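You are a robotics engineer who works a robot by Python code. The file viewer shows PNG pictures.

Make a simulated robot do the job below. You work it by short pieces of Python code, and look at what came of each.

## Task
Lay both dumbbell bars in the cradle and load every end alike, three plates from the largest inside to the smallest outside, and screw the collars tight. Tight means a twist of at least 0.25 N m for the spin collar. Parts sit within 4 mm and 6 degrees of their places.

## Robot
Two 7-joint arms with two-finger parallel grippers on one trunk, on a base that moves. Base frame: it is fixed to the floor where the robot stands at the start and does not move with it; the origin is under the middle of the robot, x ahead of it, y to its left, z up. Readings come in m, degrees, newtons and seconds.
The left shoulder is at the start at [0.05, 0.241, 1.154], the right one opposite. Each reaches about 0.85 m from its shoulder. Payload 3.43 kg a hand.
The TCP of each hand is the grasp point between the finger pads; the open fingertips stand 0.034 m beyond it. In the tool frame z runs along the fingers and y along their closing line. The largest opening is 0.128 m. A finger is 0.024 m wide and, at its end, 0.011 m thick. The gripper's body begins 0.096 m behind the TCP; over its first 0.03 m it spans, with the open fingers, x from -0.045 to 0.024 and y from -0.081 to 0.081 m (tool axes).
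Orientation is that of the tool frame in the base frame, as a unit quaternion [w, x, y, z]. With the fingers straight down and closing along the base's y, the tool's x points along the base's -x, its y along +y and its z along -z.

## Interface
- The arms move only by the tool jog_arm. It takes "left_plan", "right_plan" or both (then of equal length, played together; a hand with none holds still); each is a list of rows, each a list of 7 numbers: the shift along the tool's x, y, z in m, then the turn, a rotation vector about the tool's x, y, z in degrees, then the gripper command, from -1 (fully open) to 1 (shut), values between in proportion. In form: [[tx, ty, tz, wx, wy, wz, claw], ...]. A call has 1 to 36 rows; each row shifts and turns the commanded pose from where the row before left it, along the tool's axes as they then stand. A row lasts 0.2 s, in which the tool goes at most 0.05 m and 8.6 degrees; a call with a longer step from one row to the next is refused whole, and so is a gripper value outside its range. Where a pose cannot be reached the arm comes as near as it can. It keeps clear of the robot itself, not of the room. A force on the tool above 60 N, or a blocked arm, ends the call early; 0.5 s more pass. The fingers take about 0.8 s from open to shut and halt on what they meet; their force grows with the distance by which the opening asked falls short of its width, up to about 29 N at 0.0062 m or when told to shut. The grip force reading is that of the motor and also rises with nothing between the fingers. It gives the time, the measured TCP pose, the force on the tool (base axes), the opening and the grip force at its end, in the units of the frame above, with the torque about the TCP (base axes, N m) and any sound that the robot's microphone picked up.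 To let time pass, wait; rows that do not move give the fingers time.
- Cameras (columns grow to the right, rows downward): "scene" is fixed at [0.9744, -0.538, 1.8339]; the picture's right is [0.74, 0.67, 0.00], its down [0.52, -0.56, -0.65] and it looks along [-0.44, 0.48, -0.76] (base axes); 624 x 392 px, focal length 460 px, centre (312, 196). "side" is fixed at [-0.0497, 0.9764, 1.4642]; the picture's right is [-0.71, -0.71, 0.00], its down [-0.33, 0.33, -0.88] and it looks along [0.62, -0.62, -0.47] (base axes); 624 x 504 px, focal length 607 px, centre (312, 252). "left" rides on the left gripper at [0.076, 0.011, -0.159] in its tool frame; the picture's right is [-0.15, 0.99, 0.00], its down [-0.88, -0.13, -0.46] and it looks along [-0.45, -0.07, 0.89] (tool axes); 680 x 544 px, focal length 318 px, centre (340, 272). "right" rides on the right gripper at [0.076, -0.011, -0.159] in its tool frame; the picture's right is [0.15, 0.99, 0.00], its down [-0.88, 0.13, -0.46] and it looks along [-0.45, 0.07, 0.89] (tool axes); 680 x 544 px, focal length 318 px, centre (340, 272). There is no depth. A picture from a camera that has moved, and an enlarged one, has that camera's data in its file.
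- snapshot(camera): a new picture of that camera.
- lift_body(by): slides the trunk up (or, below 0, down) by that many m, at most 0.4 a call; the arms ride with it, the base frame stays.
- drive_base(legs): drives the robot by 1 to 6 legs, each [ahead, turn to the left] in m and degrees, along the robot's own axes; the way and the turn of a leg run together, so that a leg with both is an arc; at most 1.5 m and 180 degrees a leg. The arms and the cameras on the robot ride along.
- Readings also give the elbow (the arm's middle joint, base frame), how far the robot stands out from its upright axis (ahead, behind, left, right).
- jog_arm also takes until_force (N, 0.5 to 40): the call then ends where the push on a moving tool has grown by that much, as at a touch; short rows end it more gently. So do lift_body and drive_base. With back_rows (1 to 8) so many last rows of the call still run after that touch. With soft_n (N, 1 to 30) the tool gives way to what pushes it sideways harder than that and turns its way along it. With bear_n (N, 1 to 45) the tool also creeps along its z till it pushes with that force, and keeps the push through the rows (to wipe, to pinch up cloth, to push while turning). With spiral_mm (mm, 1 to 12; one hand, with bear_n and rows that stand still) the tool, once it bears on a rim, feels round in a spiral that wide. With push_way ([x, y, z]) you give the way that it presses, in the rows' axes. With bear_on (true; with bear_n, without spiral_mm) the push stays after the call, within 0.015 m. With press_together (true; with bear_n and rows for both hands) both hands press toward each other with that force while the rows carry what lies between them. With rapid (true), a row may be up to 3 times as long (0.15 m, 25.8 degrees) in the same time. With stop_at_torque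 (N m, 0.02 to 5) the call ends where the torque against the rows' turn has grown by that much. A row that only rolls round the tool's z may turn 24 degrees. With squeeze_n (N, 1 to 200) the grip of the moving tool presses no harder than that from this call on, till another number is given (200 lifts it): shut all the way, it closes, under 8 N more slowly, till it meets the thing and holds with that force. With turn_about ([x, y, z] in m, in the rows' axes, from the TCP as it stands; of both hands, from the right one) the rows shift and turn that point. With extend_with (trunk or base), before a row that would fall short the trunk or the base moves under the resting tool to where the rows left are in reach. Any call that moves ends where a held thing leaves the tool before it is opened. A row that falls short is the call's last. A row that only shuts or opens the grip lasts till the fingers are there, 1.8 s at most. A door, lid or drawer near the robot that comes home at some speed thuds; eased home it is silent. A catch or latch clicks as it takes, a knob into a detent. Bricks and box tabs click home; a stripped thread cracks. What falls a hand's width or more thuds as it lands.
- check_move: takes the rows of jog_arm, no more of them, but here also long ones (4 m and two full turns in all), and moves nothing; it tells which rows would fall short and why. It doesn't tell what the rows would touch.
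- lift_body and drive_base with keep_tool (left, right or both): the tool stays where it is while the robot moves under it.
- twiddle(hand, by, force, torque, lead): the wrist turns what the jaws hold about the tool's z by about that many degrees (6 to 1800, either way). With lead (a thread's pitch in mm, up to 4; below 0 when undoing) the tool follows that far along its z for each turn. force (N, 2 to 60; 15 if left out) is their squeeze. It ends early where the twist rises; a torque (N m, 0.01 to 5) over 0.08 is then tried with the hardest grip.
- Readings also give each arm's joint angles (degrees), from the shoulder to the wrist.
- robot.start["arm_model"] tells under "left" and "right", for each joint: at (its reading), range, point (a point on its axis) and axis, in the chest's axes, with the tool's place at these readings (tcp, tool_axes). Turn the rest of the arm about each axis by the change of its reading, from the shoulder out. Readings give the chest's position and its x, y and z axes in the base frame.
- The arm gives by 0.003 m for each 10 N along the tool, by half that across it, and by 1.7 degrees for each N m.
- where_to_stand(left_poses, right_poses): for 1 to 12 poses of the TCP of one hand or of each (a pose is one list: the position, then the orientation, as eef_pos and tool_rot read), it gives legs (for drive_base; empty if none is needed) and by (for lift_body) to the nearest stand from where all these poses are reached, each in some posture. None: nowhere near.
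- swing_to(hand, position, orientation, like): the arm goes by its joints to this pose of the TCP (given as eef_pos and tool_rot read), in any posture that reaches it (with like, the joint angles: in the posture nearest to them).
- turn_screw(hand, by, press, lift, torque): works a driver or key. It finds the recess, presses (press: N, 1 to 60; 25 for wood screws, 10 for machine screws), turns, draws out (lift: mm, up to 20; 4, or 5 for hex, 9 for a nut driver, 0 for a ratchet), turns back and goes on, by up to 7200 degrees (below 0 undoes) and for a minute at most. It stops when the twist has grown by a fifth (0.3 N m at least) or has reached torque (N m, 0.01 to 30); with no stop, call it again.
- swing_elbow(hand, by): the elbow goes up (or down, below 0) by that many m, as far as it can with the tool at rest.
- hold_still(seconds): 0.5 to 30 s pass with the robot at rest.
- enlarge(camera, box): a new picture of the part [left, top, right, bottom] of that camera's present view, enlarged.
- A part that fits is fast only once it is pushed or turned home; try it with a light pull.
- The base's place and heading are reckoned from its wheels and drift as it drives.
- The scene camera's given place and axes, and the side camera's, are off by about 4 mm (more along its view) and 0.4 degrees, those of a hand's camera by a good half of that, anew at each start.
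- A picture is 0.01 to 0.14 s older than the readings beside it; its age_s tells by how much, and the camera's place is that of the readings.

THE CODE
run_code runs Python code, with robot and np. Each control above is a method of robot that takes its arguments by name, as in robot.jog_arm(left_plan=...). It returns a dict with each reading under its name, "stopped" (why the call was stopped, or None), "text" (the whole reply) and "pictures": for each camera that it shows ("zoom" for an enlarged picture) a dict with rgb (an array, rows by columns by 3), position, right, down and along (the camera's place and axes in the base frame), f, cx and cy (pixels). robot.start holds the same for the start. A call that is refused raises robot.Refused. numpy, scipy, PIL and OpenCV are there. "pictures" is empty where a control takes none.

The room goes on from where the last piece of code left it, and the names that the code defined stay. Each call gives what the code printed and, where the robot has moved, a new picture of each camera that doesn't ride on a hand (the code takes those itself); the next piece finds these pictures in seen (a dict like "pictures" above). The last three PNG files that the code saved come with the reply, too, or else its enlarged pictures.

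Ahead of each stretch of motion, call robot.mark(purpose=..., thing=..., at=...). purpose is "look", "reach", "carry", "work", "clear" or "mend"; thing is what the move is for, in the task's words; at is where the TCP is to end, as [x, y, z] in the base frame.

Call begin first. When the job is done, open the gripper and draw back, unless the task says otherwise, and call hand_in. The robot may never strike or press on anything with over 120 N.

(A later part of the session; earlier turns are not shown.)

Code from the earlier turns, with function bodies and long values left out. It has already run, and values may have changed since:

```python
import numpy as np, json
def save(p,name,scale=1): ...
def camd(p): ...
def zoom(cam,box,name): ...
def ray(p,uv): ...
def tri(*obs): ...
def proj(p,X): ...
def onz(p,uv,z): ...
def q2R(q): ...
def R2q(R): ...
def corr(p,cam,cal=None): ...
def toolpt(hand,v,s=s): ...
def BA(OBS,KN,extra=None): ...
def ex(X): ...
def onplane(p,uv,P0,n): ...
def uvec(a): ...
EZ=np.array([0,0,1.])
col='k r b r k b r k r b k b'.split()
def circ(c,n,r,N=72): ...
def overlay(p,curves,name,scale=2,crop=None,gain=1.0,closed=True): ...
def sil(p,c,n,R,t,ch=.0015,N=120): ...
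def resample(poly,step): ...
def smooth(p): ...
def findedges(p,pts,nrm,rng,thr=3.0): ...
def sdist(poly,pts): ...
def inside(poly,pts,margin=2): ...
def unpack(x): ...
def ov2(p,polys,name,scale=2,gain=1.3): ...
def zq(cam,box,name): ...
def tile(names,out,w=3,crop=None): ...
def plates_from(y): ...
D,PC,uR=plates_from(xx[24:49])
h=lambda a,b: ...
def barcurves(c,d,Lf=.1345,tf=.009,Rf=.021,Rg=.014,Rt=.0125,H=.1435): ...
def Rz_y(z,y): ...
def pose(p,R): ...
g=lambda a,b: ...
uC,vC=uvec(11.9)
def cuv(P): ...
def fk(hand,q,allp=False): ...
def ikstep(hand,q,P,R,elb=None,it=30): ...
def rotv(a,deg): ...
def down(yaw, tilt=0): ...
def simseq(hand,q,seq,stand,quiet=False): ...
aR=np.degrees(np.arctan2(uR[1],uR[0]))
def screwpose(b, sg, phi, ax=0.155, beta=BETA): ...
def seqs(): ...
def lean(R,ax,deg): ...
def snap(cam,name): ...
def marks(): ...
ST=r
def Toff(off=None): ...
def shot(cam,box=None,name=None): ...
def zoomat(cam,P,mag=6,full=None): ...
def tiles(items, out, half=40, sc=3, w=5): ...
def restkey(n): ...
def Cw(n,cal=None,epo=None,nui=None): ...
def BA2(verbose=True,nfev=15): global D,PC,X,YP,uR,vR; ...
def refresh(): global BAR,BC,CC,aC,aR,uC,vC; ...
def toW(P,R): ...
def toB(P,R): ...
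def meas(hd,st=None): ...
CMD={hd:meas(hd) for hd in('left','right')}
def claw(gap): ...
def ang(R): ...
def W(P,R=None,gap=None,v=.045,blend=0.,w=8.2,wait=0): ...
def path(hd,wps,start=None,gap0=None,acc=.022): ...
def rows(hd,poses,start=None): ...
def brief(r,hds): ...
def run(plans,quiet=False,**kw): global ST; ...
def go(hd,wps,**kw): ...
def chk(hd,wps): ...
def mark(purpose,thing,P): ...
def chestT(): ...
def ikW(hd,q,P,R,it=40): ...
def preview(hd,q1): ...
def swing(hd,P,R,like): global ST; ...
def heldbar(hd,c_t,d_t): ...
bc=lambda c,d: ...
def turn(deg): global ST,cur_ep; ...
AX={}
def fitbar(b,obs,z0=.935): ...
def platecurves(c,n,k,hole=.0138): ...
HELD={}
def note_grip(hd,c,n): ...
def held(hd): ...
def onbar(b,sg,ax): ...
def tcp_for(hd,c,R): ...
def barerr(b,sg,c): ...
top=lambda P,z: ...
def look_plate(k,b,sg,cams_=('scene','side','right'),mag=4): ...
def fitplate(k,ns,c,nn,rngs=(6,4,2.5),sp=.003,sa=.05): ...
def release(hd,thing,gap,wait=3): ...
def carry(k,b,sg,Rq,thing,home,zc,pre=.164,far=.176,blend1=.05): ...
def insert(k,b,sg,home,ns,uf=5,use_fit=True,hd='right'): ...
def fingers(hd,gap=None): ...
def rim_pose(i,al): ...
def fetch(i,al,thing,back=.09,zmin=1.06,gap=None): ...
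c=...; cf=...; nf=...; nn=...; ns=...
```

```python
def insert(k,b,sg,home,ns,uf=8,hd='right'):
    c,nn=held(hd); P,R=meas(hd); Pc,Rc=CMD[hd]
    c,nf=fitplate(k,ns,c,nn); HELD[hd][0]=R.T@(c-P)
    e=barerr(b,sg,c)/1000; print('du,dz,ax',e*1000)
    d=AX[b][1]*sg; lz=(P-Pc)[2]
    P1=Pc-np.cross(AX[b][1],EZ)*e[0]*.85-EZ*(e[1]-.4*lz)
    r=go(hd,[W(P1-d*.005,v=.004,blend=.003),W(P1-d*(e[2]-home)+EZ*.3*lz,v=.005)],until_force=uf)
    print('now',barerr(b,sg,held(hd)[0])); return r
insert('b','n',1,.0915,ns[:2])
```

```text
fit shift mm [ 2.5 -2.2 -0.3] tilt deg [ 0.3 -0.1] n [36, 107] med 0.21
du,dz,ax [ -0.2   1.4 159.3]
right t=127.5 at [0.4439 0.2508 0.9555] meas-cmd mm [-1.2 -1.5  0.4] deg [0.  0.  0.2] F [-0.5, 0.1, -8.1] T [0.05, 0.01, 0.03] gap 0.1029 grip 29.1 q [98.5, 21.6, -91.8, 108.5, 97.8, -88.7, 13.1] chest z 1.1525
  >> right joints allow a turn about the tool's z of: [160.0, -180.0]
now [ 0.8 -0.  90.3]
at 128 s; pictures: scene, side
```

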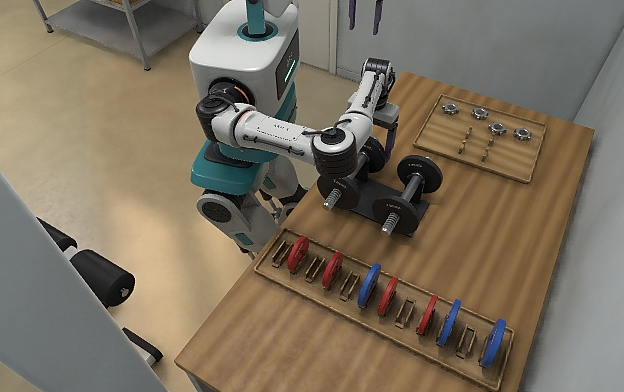

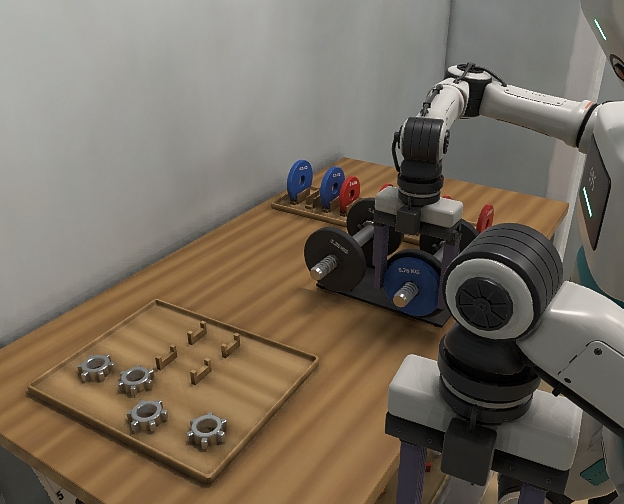

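```python
def fetch(i,al,thing,out=np.zeros(3),back=.09,zmin=1.06,gap=None,zb=0):
    k=col[i]; Pk,Rk=rim_pose(i,al); P0,R0=CMD['right']; gap=gap or 2*D[k][0]+.014
    mark('reach',thing,Pk)
    a=P0-R0[:,2]*back+out; b=Pk-Rk[:,2]*.105
    a[2]=max(a[2],zmin); b[2]=max(b[2],zb)
    wp=[W(P0-R0[:,2]*.025+out,v=.018,blend=.01),W(a,v=.035,blend=.025),W(b,Rk,gap=gap,blend=.035),W(Pk-Rk[:,2]*.022,v=.03,blend=.004),W(Pk,v=.011),W(Pk,gap=0,wait=3)]
    p=path('right',wp); t=robot.check_move(right_plan=rows('right',p[:36]))['text']; print(len(p),t)
    if 'every row is in reach' not in t: return False
    r=run({'right':p}); Pc,Rc=CMD['right']; HELD['right']=[Rc.T@(PC[i]-Pc),Rc.T@uR]; HELD['right'][0][1]=0
    return (not r['stopped']) and abs(r['right_finger_gap']-(2*D[k][0]-.002))<.003
def measure(k,b,sg,cams_=('scene','side')):
    global ns
    ns=look_plate(k,b,sg,cams_); c,nn=held('right'); cf,nf=fitplate(k,ns[:2],c,nn); e=barerr(b,sg,cf); tilt=np.degrees(np.arccos(abs(nf@AX[b][1]))); print(e,'tilt',round(tilt,2)); return e,tilt
release('right','first blue plate',.116,wait=2)
if fetch(5,0,'second blue plate',out=vC*.004,zmin=1.065,zb=1.055):
    carry('b','f',1,lean(down(aC+90),vC,-12),'second blue plate',.0917,1.064,pre=.163,far=.178)
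    measure('b','f',1)
```

```text
24 every row is in reach
right t=134.0 at [ 0.7106 -0.0723  0.9269] meas-cmd mm [-1.   0.5 -0.1] deg [0.07 0.36 0.12] F [-2.2, 1.2, 0.1] T [-0.07, 0.08, -0.02] gap 0.1029 grip 29.0 q [96.3, 70.9, -96.9, 89.5, 92.3, -89.3, 33.3] chest z 1.1567
  >> left_mean force: [-0.12, -0.28, 0.36] | right_mean force: [-1.08, 2.44, -0.35] | right joints allow a turn about the tool's z of: [130.0, -200.0]
23 every row is in reach
right t=139.2 at [0.5826 0.3543 0.9515] meas-cmd mm [-0.3  0.5 -2.2] deg [ 0.11  0.1  -0.13] F [0.1, 0.3, -7.7] T [0.06, 0.06, 0.0] gap 0.1029 grip 28.9 q [96.5, 8.0, -94.9, 73.4, 85.6, -86.4, -7.8] chest z 1.1573
  >> right joints allow a turn about the tool's z of: [180.0, -160.0]
model: du,dz,axial mm [ -0.3  -2.2 163.6]
fit shift mm [ 0.2 -2.2 -0.8] tilt deg [ 0.1 -0.3] n [48, 94] med 0.14
[ -0.5  -3.  161.3] tilt 0.52
at 139 s; pictures: scene, side, o0.png
```

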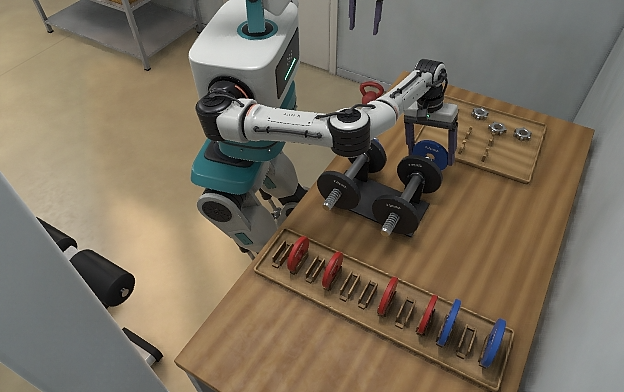

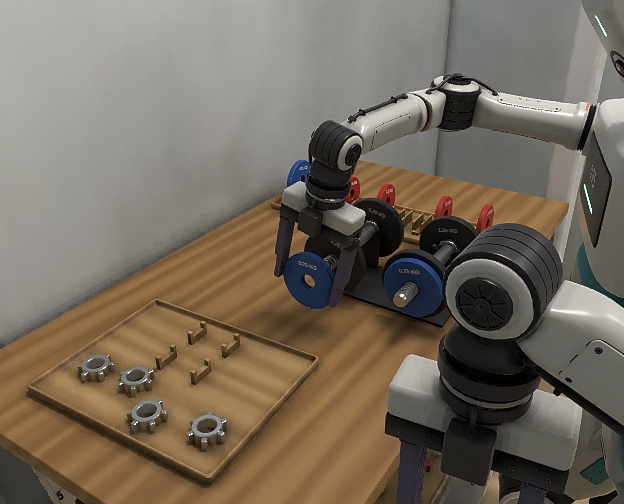

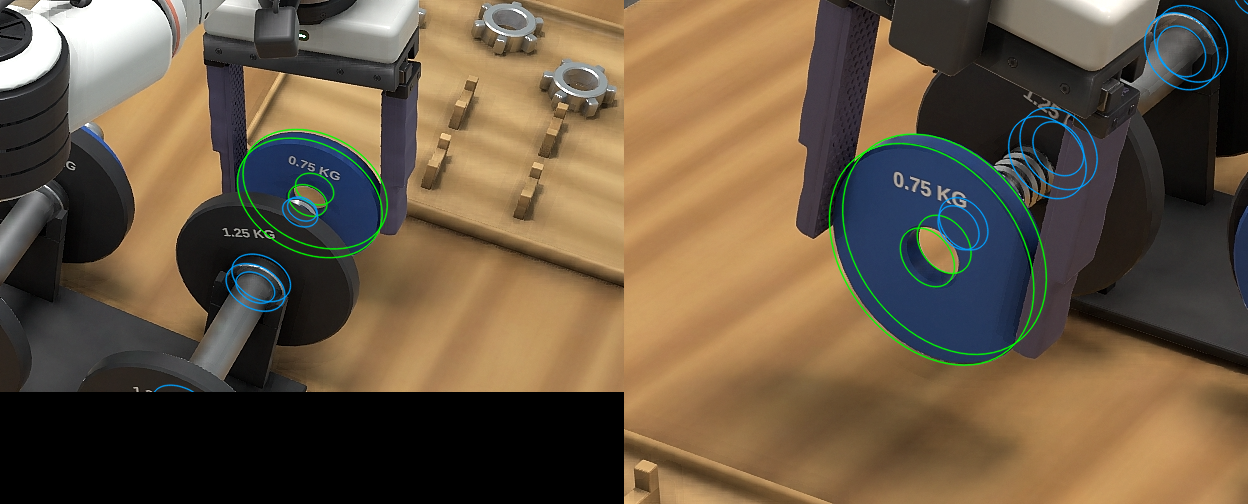

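```python
r=insert('b','f',1,.0915,ns[:2])
```

```text
fit shift mm [ 0.2 -2.2 -0.8] tilt deg [ 0.1 -0.3] n [48, 94] med 0.14
du,dz,ax [ -0.5  -3.  161.3]
right t=142.7 at [0.5984 0.2864 0.9551] meas-cmd mm [ 0.4  0.7 -0.1] deg [ 0.01  0.17 -0.05] F [-2.6, 0.1, -6.7] T [0.02, 0.17, 0.05] gap 0.1029 grip 29.2 q [98.1, 20.9, -95.5, 87.3, 85.9, -86.3, -6.9] chest z 1.1537
  >> right joints allow a turn about the tool's z of: [180.0, -160.0]
now [ 0.6  0.6 91.5]
at 143 s; pictures: scene, side
```

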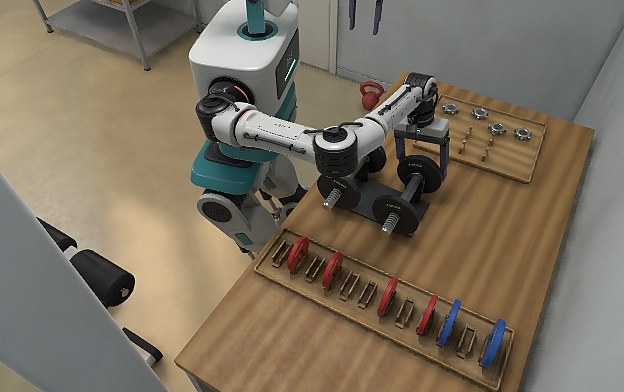

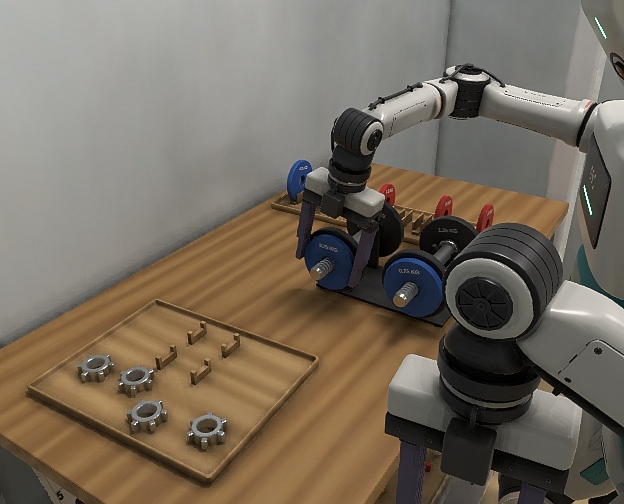

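```python
def rim_pose(i,al):
    k=col[i]; t=D[k][1]; R=down(aR,al)
    if al==0: ct=np.array([.0125-t/2,0,.020])
    else:
        corner=PC[i]+uR*(t/2-.0003)-EZ*min(.006,.002/np.tan(np.radians(al))); ct=R.T@(PC[i]-corner)+np.array([-.012,0,.034])
    return PC[i]-R@ct,R
release('right','second blue plate',.116,wait=2)
if fetch(9,28,'third blue plate',out=vC*.004,zmin=1.065,zb=1.04):
    carry('b','n',-1,down(aC+90,28),'third blue plate',.0917,1.025,pre=.163,far=.178,blend1=.025)
    measure('b','n',-1,('scene','side','right'))
```

```text
24 every row is in reach
right t=149.8 at [ 0.8681 -0.0364  0.9273] meas-cmd mm [-0.2 -1.2 -0.3] deg [-0.21  0.38 -0.  ] F [0.3, -0.4, -0.5] T [0.02, 0.04, -0.03] gap 0.1027 grip 29.5 q [89.3, 62.0, -93.0, 73.8, 76.9, -62.1, 30.7] chest z 1.156
  >> left_mean force: [-0.04, 0.2, 0.24] | right_mean force: [-0.12, -0.14, -0.17] | right joints allow a turn about the tool's z of: [140.0, -200.0]
20 every row is in reach
right t=154.1 at [ 0.5034 -0.0262  0.9527] meas-cmd mm [ 0.4 -2.1 -2.4] deg [-0.29  0.02  0.15] F [-0.7, -0.4, -7.8] T [-0.16, -0.01, 0.02] gap 0.1027 grip 29.1 q [95.6, 103.3, -92.4, 133.0, 110.8, -73.3, -46.2] chest z 1.1521
  >> right joints allow a turn about the tool's z of: [220.0, -120.0]
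model: du,dz,axial mm [ -0.2  -2.5 165.3]
fit shift mm [ 1.6 -0.8  1.2] tilt deg [-0.3  0.9] n [52, 60] med 0.26
[  1.3  -1.2 166.4] tilt 0.82
at 154 s; pictures: scene, side, o0.png
```

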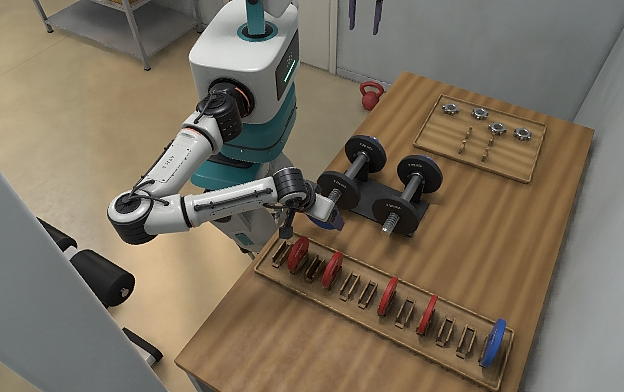

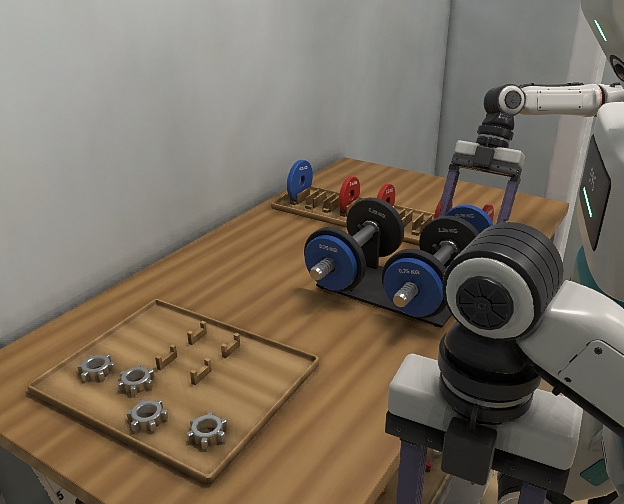

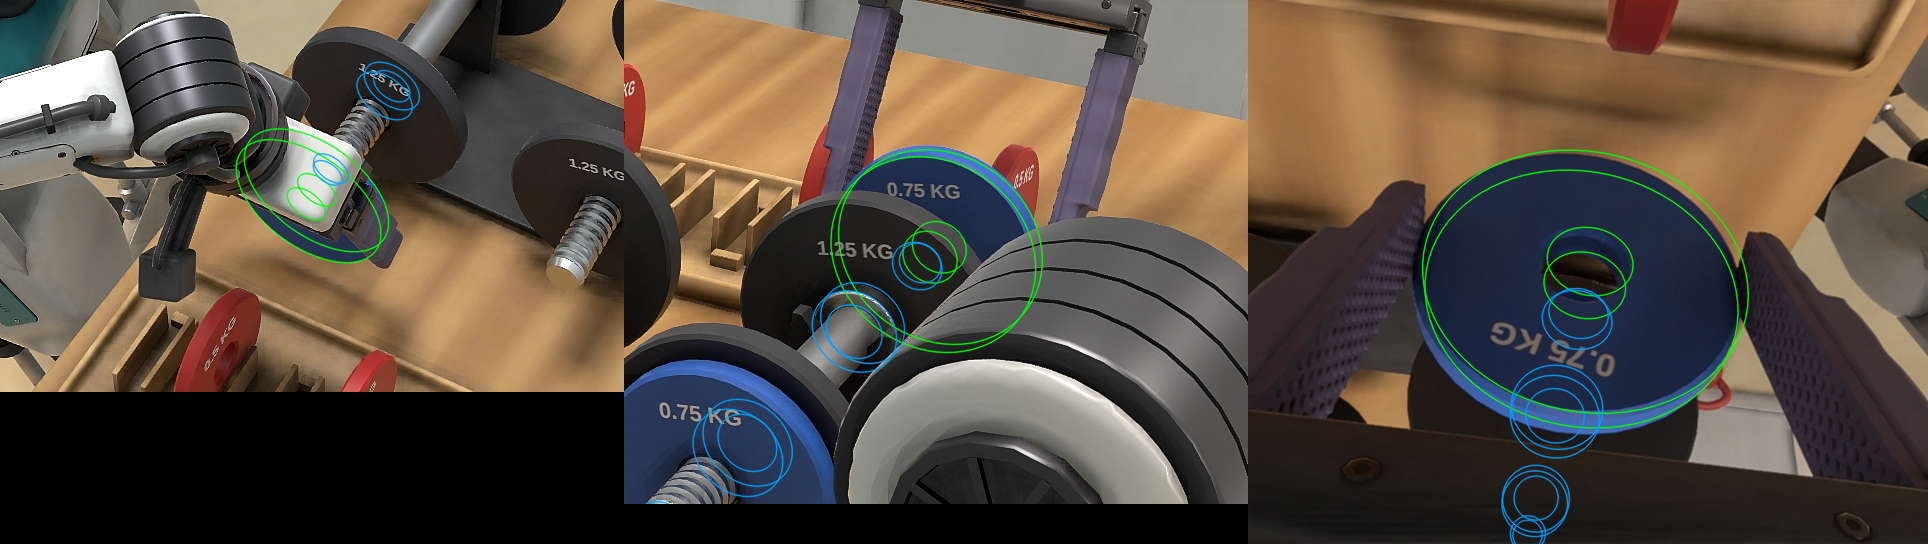

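```python
r=insert('b','n',-1,.092,ns[:2])
```

```text
fit shift mm [ 1.6 -0.8  1.2] tilt deg [-0.3  0.9] n [52, 60] med 0.26
du,dz,ax [  1.3  -1.2 166.4]
right t=157.7 at [0.4874 0.0451 0.9532] meas-cmd mm [ 0.8 -3.5 -1.4] deg [-0.38  0.16 -0.14] F [0.2, -6.7, -5.5] T [-0.17, -0.05, 0.05] gap 0.1027 grip 28.7 q [93.6, 89.7, -90.9, 137.1, 104.9, -67.3, -28.3] chest z 1.1506
  >> right joints allow a turn about the tool's z of: [200.0, -140.0]
now [ 0.3 -0.8 93.4]
at 158 s; pictures: scene, side
```

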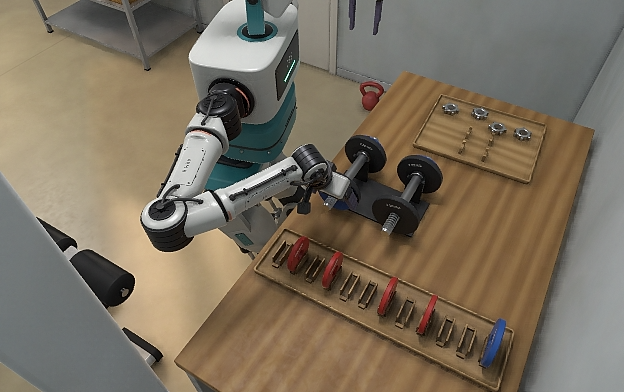

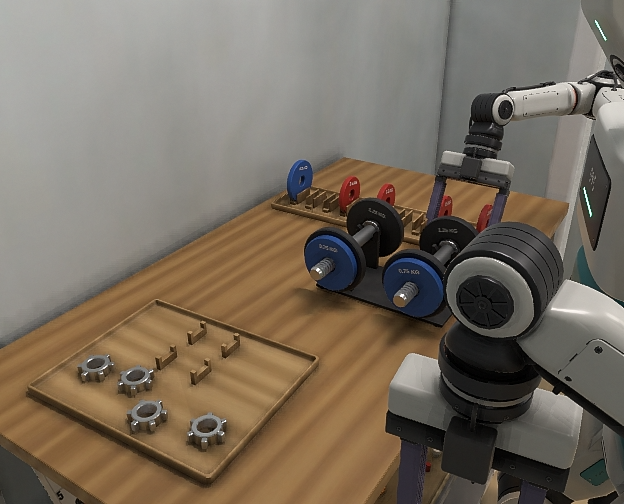

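```python
release('right','third blue plate',.116,wait=2)
if fetch(11,37,'fourth blue plate',out=-vC*.004,back=.08,zmin=1.02,zb=1.025):
    carry('b','f',-1,down(aC+90,37),'fourth blue plate',.0917,1.015,pre=.163,far=.178,blend1=.03)
    measure('b','f',-1,('scene','side','right'))
```

```text
23 every row is in reach
right t=165.5 at [ 0.9547 -0.0142  0.9232] meas-cmd mm [-1.6 -0.1 -1.1] deg [-0.12  0.23  0.32] F [-0.4, 2.0, 0.1] T [-0.03, -0.02, -0.02] gap 0.1029 grip 29.1 q [86.7, 49.3, -91.1, 50.0, 78.7, -50.7, 20.1] chest z 1.1461
  >> left_mean force: [0.13, -0.07, 0.11] | right_mean force: [-0.54, 2.15, -0.12] | right joints allow a turn about the tool's z of: [150.0, -190.0]
19 every row is in reach
right t=169.7 at [0.6629 0.0045 0.9506] meas-cmd mm [ 1.2 -2.3 -0.8] deg [-0.48  0.12  0.12] F [0.2, -0.3, -7.3] T [-0.17, -0.02, -0.05] gap 0.1029 grip 28.9 q [80.0, 80.8, -81.3, 94.4, 121.2, -72.0, -65.7] chest z 1.1571
  >> right joints allow a turn about the tool's z of: [240.0, -100.0]
model: du,dz,axial mm [  0.5  -1.  165.6]
fit shift mm [0.  1.4 2. ] tilt deg [0.8 1. ] n [46, 72] med 0.36
[  0.9   1.  164.2] tilt 1.02
at 170 s; pictures: scene, side, o0.png
```

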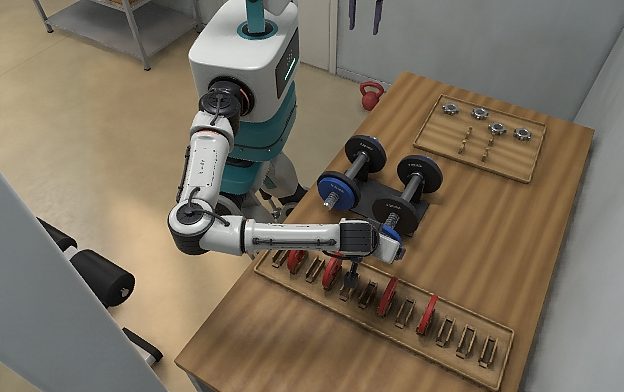

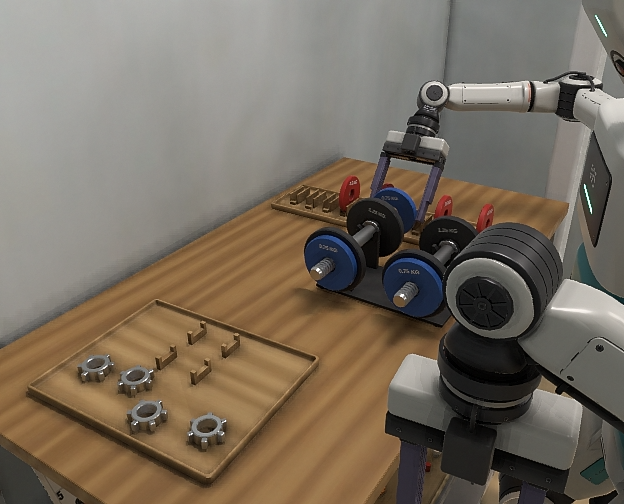

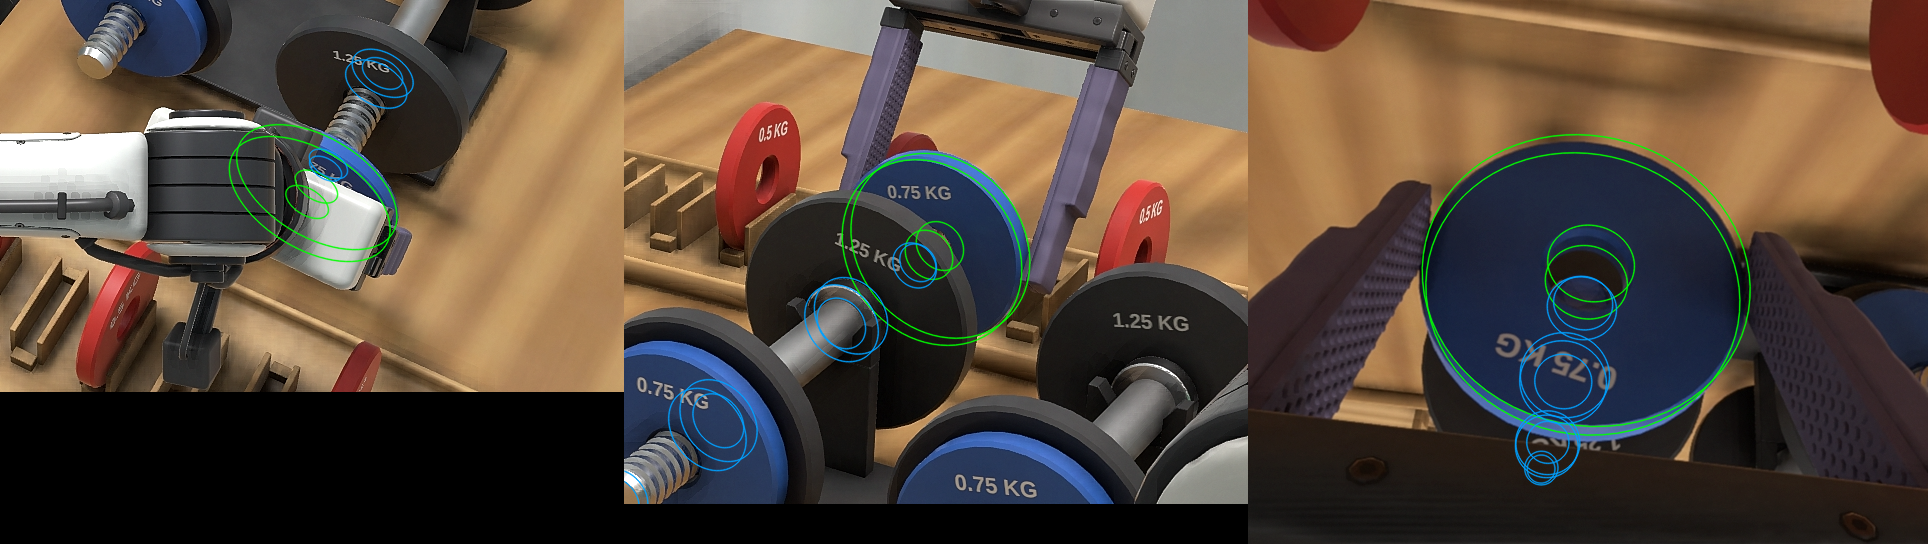

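```python
r=insert('b','f',-1,.092,ns[:2])
```

```text
fit shift mm [0.  1.4 2. ] tilt deg [0.8 1. ] n [46, 72] med 0.36
du,dz,ax [  0.9   1.  164.2]
right t=173.1 at [0.6474 0.0755 0.9481] meas-cmd mm [ 1.7 -1.7 -1.7] deg [ 0.02  0.04 -0.01] F [-0.9, -4.0, -2.8] T [-0.17, -0.01, 0.03] gap 0.1029 grip 29.0 q [81.9, 74.0, -83.5, 99.1, 117.1, -65.8, -55.3] chest z 1.1572
  >> right joints allow a turn about the tool's z of: [230.0, -120.0]
now [ 0.8 -1.3 91.5]
at 173 s; pictures: scene, side
```

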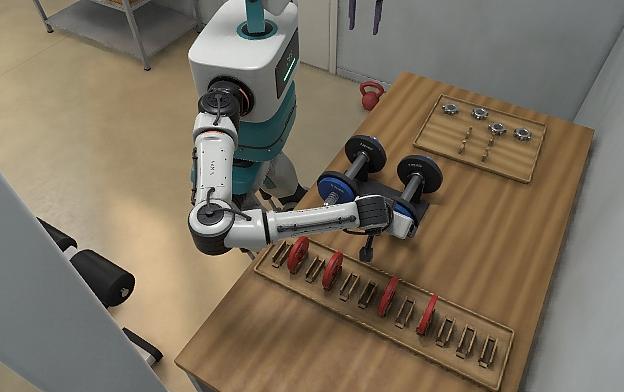

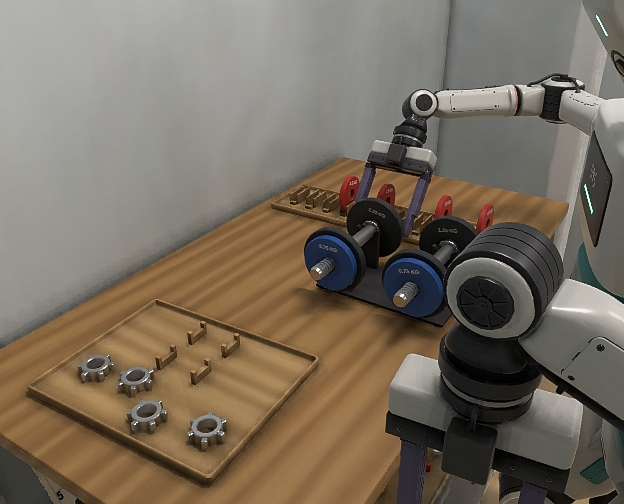

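```python
release('right','fourth blue plate',.116,wait=2)
if fetch(8,28,'first red plate',out=-vC*.004,back=.075,zmin=1.01,zb=1.01):
    carry('r','f',-1,down(aC+90,28),'first red plate',.104,1.005,pre=.163,far=.176,blend1=.03)
    measure('r','f',-1,('scene','side','right'))
```

```text
23 every row is in reach
right t=180.1 at [ 0.8221 -0.0473  0.9188] meas-cmd mm [-0.1 -1.  -1.2] deg [-0.08  0.28  0.02] F [-0.1, 0.2, 0.3] T [0.03, -0.02, 0.01] gap 0.0878 grip 28.9 q [81.4, 70.2, -84.3, 88.3, 70.8, -64.5, 37.0] chest z 1.1577
  >> left_mean force: [0.07, 0.51, -0.32] | right_mean force: [-0.29, 0.25, -0.22] | right joints allow a turn about the tool's z of: [130.0, -210.0]
19 every row is in reach
right t=184.2 at [0.6616 0.0106 0.953 ] meas-cmd mm [ 0.5  0.9 -1.8] deg [-0.12 -0.01 -0.36] F [0.2, -0.2, -4.4] T [-0.1, -0.01, 0.0] gap 0.0878 grip 28.8 q [81.4, 77.7, -79.2, 97.2, 111.4, -76.5, -56.1] chest z 1.1589
  >> right joints allow a turn about the tool's z of: [230.0, -110.0]
model: du,dz,axial mm [  0.8  -1.8 162.3]
fit shift mm [ 1.5 -1.5  2.4] tilt deg [-1.   0.7] n [43, 58] med 0.36
[  2.    0.6 164. ] tilt 0.69
at 184 s; pictures: scene, side, o0.png
```

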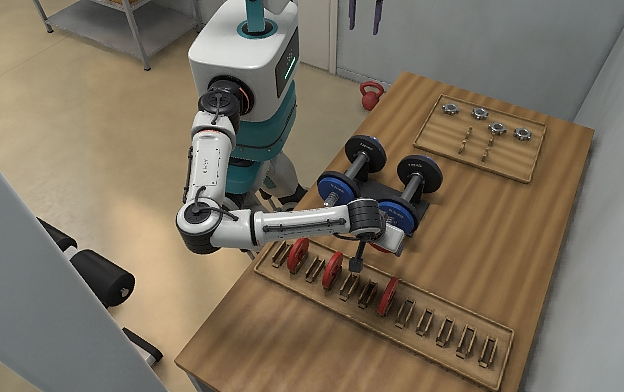

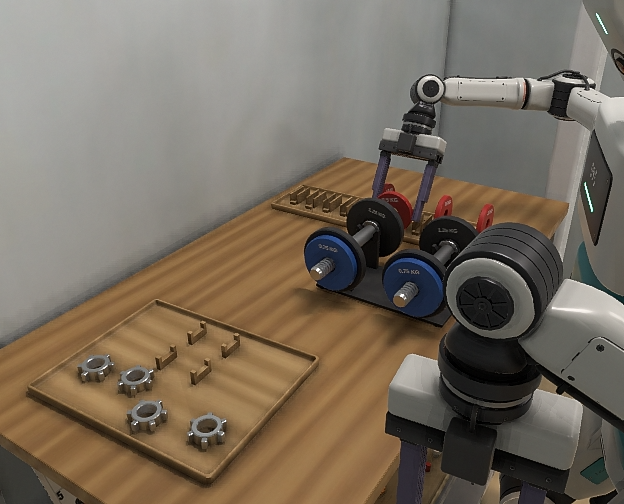

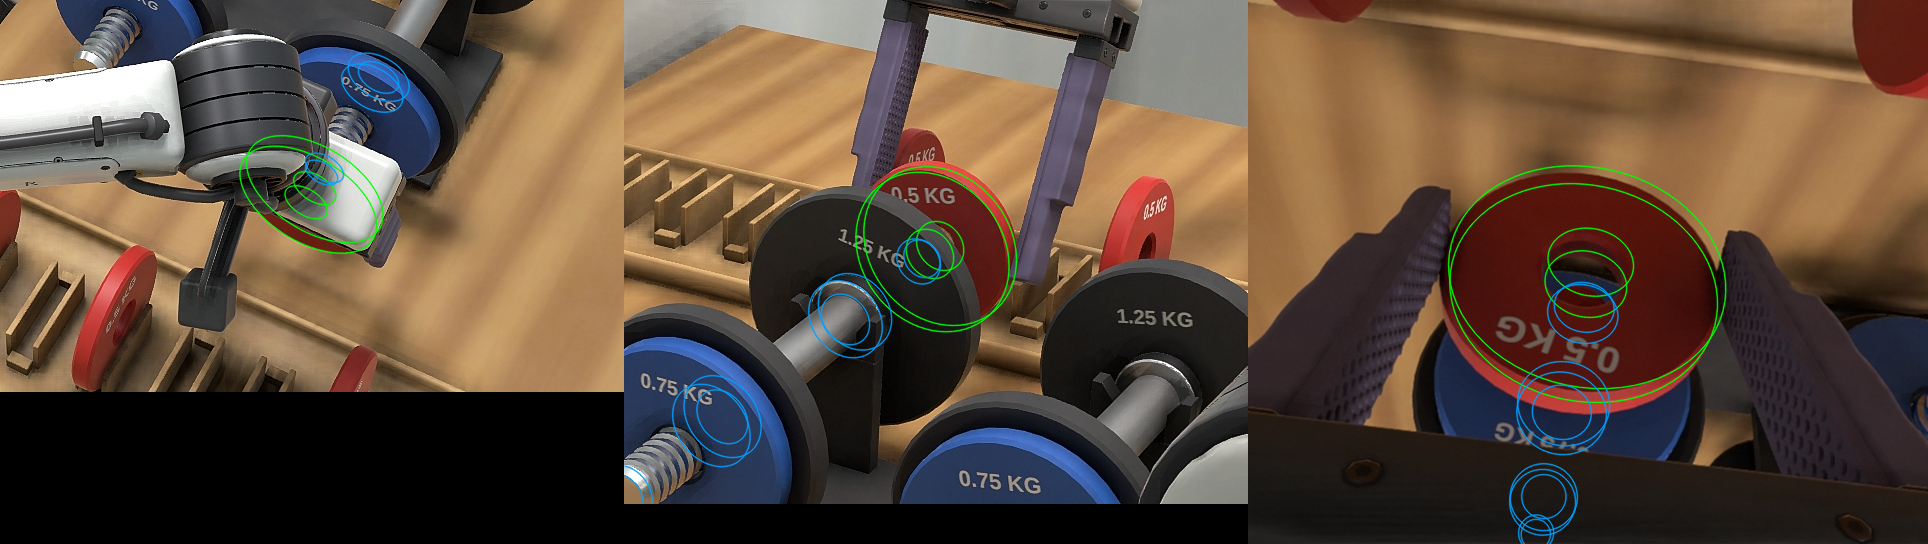

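```python
def insert(k,b,sg,home,ns,uf=8,hd='right',dz=0):
    c,nn=held(hd); P,R=meas(hd); Pc,Rc=CMD[hd]
    c,nf=fitplate(k,ns,c,nn); HELD[hd][0]=R.T@(c-P)
    e=barerr(b,sg,c)/1000; print('du,dz,ax',e*1000)
    d=AX[b][1]*sg; lz=(P-Pc)[2]
    P1=Pc-np.cross(AX[b][1],EZ)*e[0]*.85-EZ*(e[1]-.3*lz-dz)
    r=go(hd,[W(P1-d*.005,v=.004,blend=.003),W(P1-d*(e[2]-home)+EZ*.2*lz,v=.005)],until_force=uf)
    print('now',barerr(b,sg,held(hd)[0])); return r
r=insert('r','f',-1,.1045,ns[:2],dz=.0008)
```

```text
fit shift mm [ 1.5 -1.5  2.4] tilt deg [-1.   0.7] n [43, 58] med 0.36
du,dz,ax [  2.    0.6 164. ]
right t=187.3 at [0.6487 0.0664 0.9514] meas-cmd mm [ 1.8 -1.1 -2.7] deg [-0.05  0.08 -0.34] F [0.2, 0.3, -4.4] T [-0.1, 0.04, -0.01] gap 0.0878 grip 28.8 q [81.1, 71.6, -78.6, 100.3, 107.8, -73.8, -47.1] chest z 1.1589
  >> right joints allow a turn about the tool's z of: [220.0, -120.0]
now [  1.1  -1.  106.7]
at 187 s; pictures: scene, side
```

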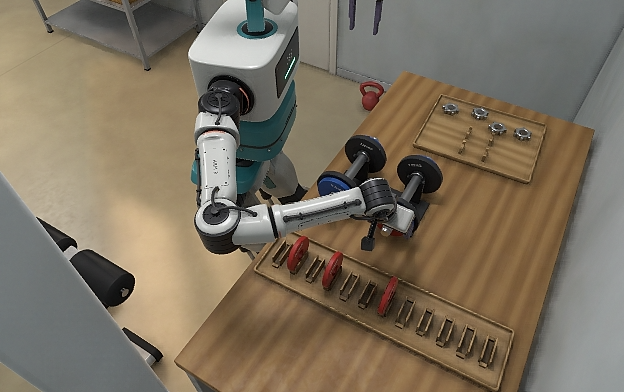

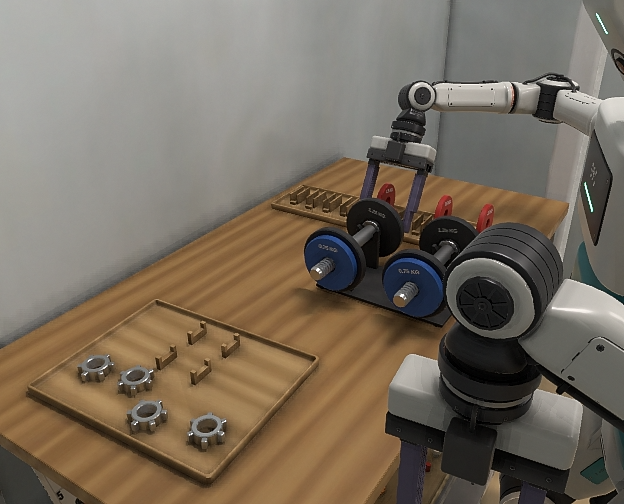

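```python
go('right',[W(CMD['right'][0]+vC*.002,v=.004)])
release('right','first red plate',.101,wait=2)
if fetch(6,25,'second red plate',out=-vC*.004,back=.075,zmin=1.01,zb=1.01):
    carry('r','n',-1,down(aC+90,25),'second red plate',.104,1.005,pre=.163,far=.172,blend1=.03)
    measure('r','n',-1,('scene','side','right'))
```

```text
right t=187.8 at [0.6482 0.0655 0.9512] meas-cmd mm [ 1.7 -4.  -2.9] deg [-0.12 -0.01 -0.36] F [1.5, -2.3, -5.3] T [-0.08, -0.06, 0.02] gap 0.0878 grip 29.0 q [81.1, 71.4, -78.6, 100.5, 107.6, -73.8, -46.7] chest z 1.1589
  >> right joints allow a turn about the tool's z of: [220.0, -120.0]
23 every row is in reach
right t=195.0 at [ 0.7334 -0.0685  0.9209] meas-cmd mm [ 1.3 -0.6  0.1] deg [-0.17  0.46  0.28] F [-1.4, 2.3, 0.3] T [0.02, 0.09, 0.04] gap 0.0882 grip 28.7 q [77.1, 82.7, -80.3, 108.8, 70.7, -69.4, 44.1] chest z 1.1571
  >> left_mean force: [0.34, -0.11, -0.09] | right_mean force: [-1.05, 2.35, 0.07] | right joints allow a turn about the tool's z of: [120.0, -210.0]
19 every row is in reach
right t=199.0 at [ 0.5036 -0.0243  0.9554] meas-cmd mm [ 0.7 -1.  -0.5] deg [-0.24  0.14 -0.15] F [0.2, 0.6, -5.1] T [-0.09, -0.02, -0.01] gap 0.0881 grip 28.9 q [84.1, 101.2, -81.0, 133.7, 109.7, -72.9, -42.9] chest z 1.153
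  >> right joints allow a turn about the tool's z of: [210.0, -130.0]
model: du,dz,axial mm [  0.5  -0.6 164.2]
fit shift mm [-0.3 -1.   0.7] tilt deg [2.6 0.8] n [38, 57] med 0.52
[  0.    0.2 165.1] tilt 2.79
at 199 s; pictures: scene, side, o0.png
```

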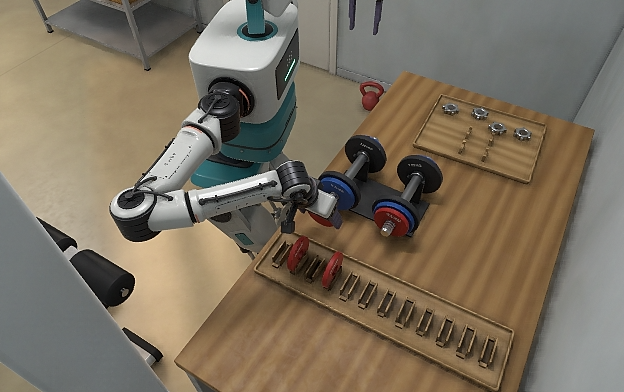

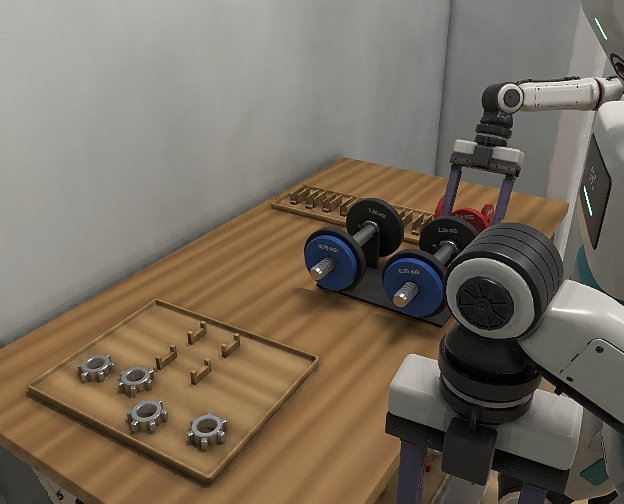

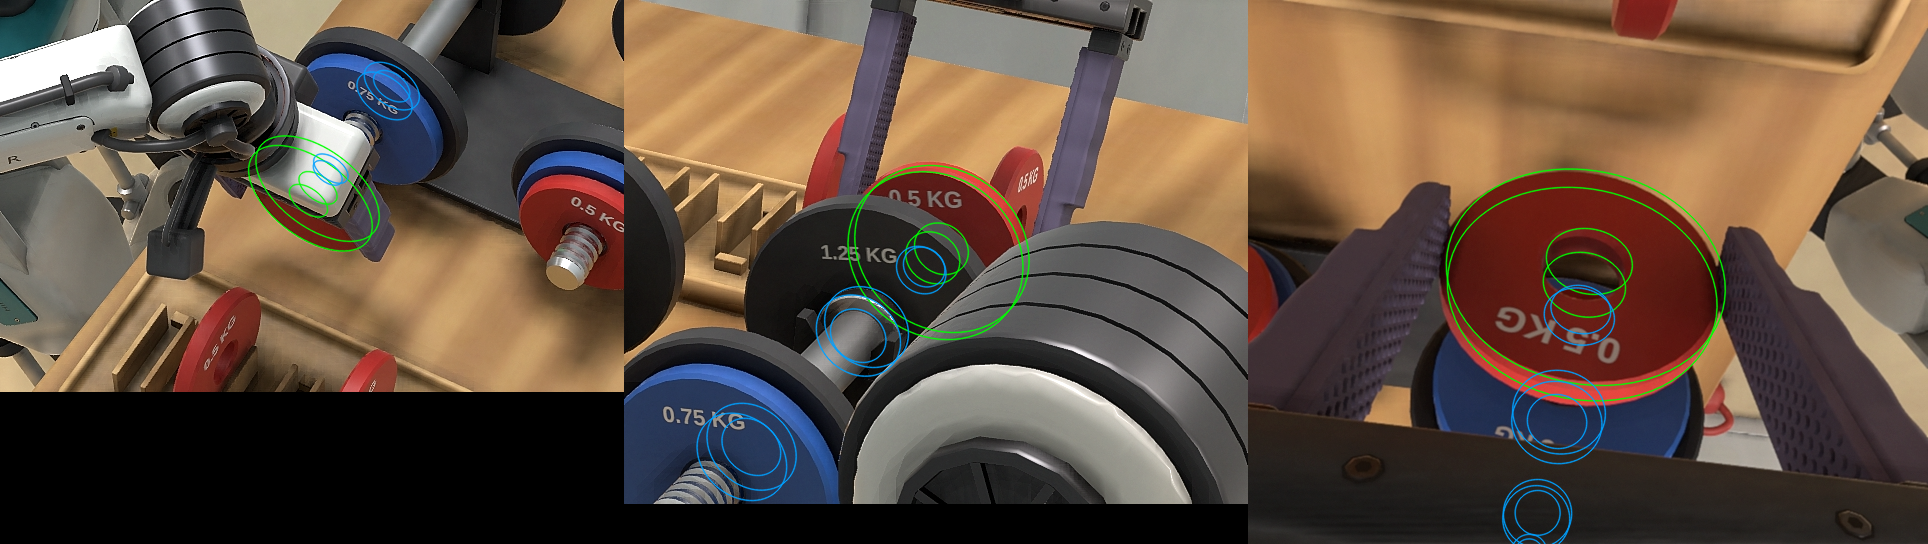

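```python
P0=CMD['right'][0]-uC*.0008; d=AX['n'][1]
r=go('right',[W(P0+d*.005,v=.004,blend=.003),W(P0+d*(.1645-.104),v=.005)],until_force=8); print(barerr('n',-1,held('right')[0]))
```

```text
right t=202.0 at [0.4923 0.0324 0.9543] meas-cmd mm [ 2.7 -3.3 -1.6] deg [-0.31  0.05 -0.16] F [0.4, 0.2, -5.6] T [-0.06, 0.03, 0.01] gap 0.0881 grip 28.8 q [83.0, 90.3, -79.3, 136.7, 104.4, -70.5, -28.6] chest z 1.153
  >> right joints allow a turn about the tool's z of: [200.0, -140.0]
[  1.1  -1.7 106.4]
at 202 s; pictures: scene, side
```

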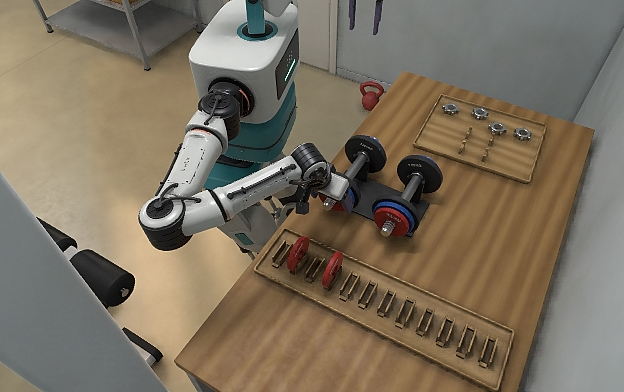

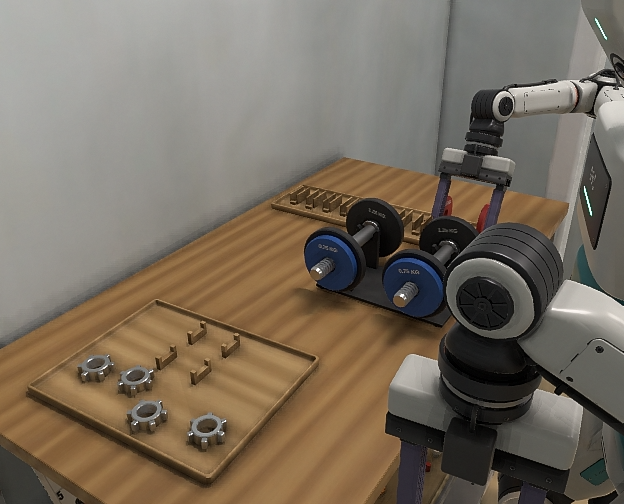

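```python
go('right',[W(CMD['right'][0]+vC*.0025,v=.004)])
release('right','second red plate',.101,wait=2)
if fetch(1,0,'third red plate',out=-vC*.004,back=.075,zmin=1.01,zb=1.01):
    carry('r','n',1,down(aC+90),'third red plate',.104,1.057,pre=.163,far=.178)
    measure('r','n',1)
```

```text
right t=203.0 at [0.4919 0.035  0.9563] meas-cmd mm [ 2.8 -3.2  0.4] deg [-0.33  0.21 -0.13] F [0.5, -3.7, -5.2] T [-0.26, -0.05, 0.05] gap 0.0881 grip 28.3 q [83.1, 89.7, -79.1, 136.7, 104.3, -70.8, -28.0] chest z 1.153
  >> right joints allow a turn about the tool's z of: [200.0, -140.0]
23 every row is in reach
right t=210.4 at [ 0.5312 -0.1172  0.9191] meas-cmd mm [ 1.6 -0.9 -0.3] deg [ 0.2   0.26 -0.01] F [-1.3, 1.0, -0.3] T [0.04, -0.01, 0.01] gap 0.0882 grip 29.5 q [73.9, 99.9, -74.5, 132.5, 92.0, -87.8, 47.8] chest z 1.1511
  >> left_mean force: [-0.01, -0.1, 0.19] | right_mean force: [-0.49, 0.5, 0.0] | right joints allow a turn about the tool's z of: [120.0, -220.0]
22 every row is in reach
right t=217.6 at [0.4338 0.3218 0.952 ] meas-cmd mm [ 3.4  0.5 -2.4] deg [0.   0.   0.04] F [-0.3, 0.2, -4.6] T [0.06, 0.05, 0.0] gap 0.0882 grip 29.1 q [106.7, 7.6, -102.2, 94.0, 106.1, -79.3, 9.6] chest z 1.155
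  >> right joints allow a turn about the tool's z of: [190.0, -180.0]
model: du,dz,axial mm [  3.5  -2.4 162.8]
fit shift mm [ 0.4 -3.1  1.6] tilt deg [ 0.5 -0. ] n [41, 89] med 0.18
[  3.2  -0.9 159.7] tilt 0.46
at 218 s; pictures: scene, side, o0.png
```

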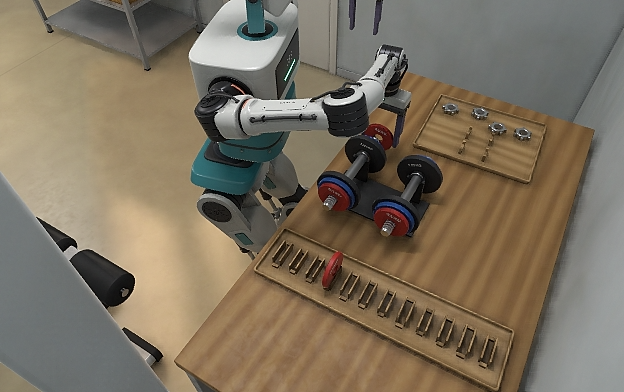

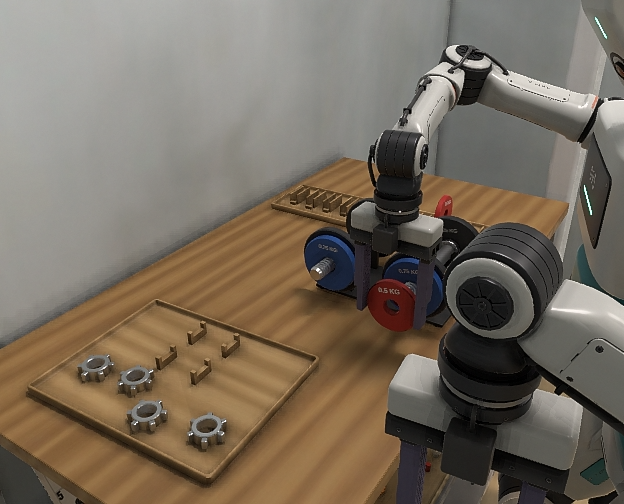

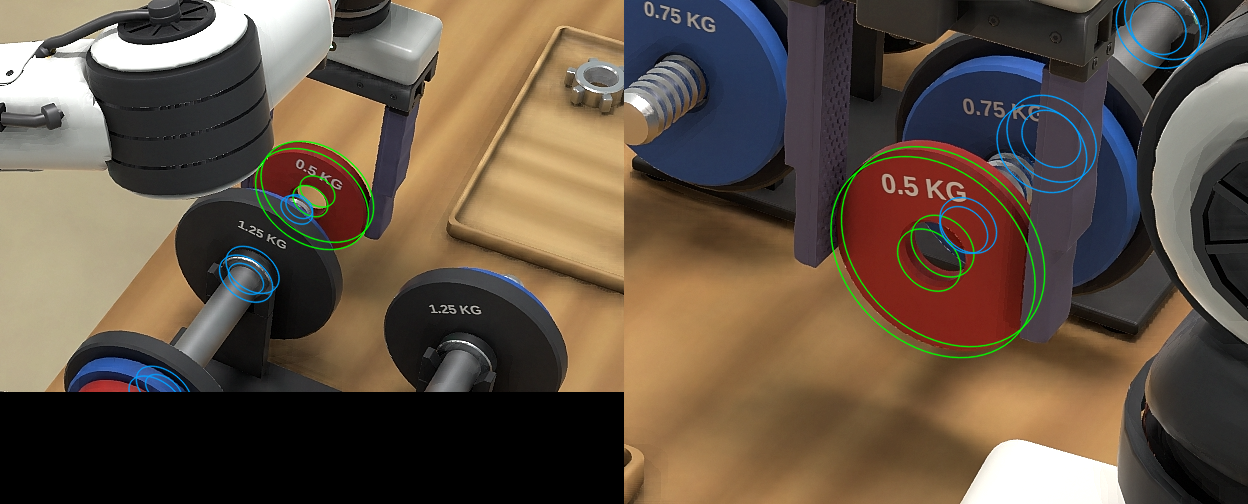

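```python
print(ST['robot x, y, heading'],ST['chest position'])
r=insert('r','n',1,.1035,ns[:2])
```

```text
[0.0949, 0.1038, 27.8] [0.0928, 0.1038, 1.155]
fit shift mm [ 0.4 -3.1  1.6] tilt deg [ 0.5 -0. ] n [41, 89] med 0.18
du,dz,ax [  3.2  -0.9 159.7]
right t=220.5 at [0.4402 0.265  0.9537] meas-cmd mm [ 0.9 -0.8 -0.4] deg [0.   0.   0.04] F [1.2, 2.4, -6.4] T [0.04, -0.04, 0.0] gap 0.0882 grip 29.1 q [108.8, 17.6, -103.0, 106.0, 105.5, -78.6, 11.3] chest z 1.1519
  >> right joints allow a turn about the tool's z of: [200.0, -180.0]
now [ -2.3   0.8 102.7]
at 221 s; pictures: scene, side
```

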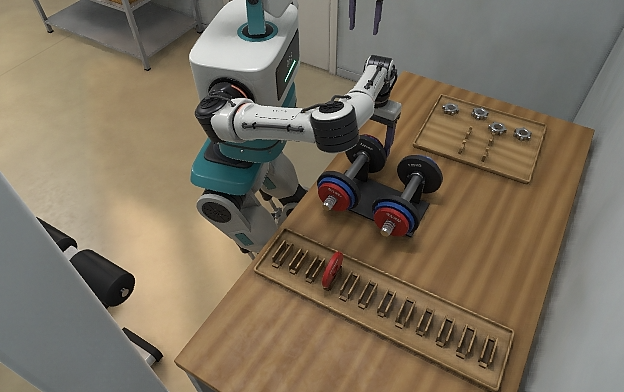

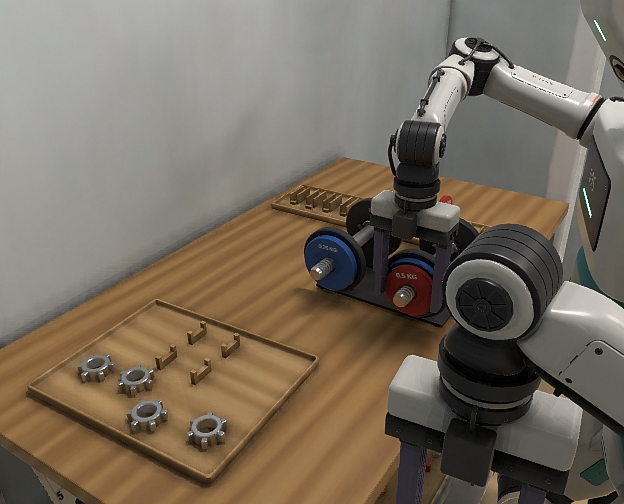

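```python
release('right','third red plate',.101,wait=2)
if fetch(3,0,'fourth red plate',out=vC*.004,zmin=1.065,zb=1.05):
    carry('r','f',1,lean(down(aC+90),vC,-12),'fourth red plate',.104,1.057,pre=.164,far=.178)
    measure('r','f',1)
```

```text
24 every row is in reach
right t=227.7 at [ 0.6234 -0.0959  0.9179] meas-cmd mm [ 2.6 -1.4 -1.5] deg [0.1  0.13 0.11] F [-0.5, 0.1, -0.3] T [-0.02, -0.01, -0.04] gap 0.088 grip 29.6 q [112.1, 84.8, -113.6, 112.5, 91.3, -87.7, 42.2] chest z 1.1556
  >> left_mean force: [-0.09, -0.13, -0.17] | right_mean force: [-0.58, 1.05, -0.16] | right joints allow a turn about the tool's z of: [130.0, -210.0]
22 every row is in reach
right t=232.6 at [0.583  0.3537 0.9519] meas-cmd mm [ 0.4 -1.6 -1.8] deg [-0.13 -0.01 -0.07] F [1.5, -0.1, -4.7] T [0.02, 0.03, -0.03] gap 0.0882 grip 28.8 q [103.5, 6.4, -105.3, 72.6, 95.2, -79.4, -8.4] chest z 1.1556
  >> right joints allow a turn about the tool's z of: [180.0, -160.0]
model: du,dz,axial mm [  0.   -1.8 162.3]
fit shift mm [ 1.3 -2.5  1.3] tilt deg [0.  0.5] n [44, 78] med 0.18
[  0.7  -0.5 159.5] tilt 0.46
at 233 s; pictures: scene, side, o0.png
```

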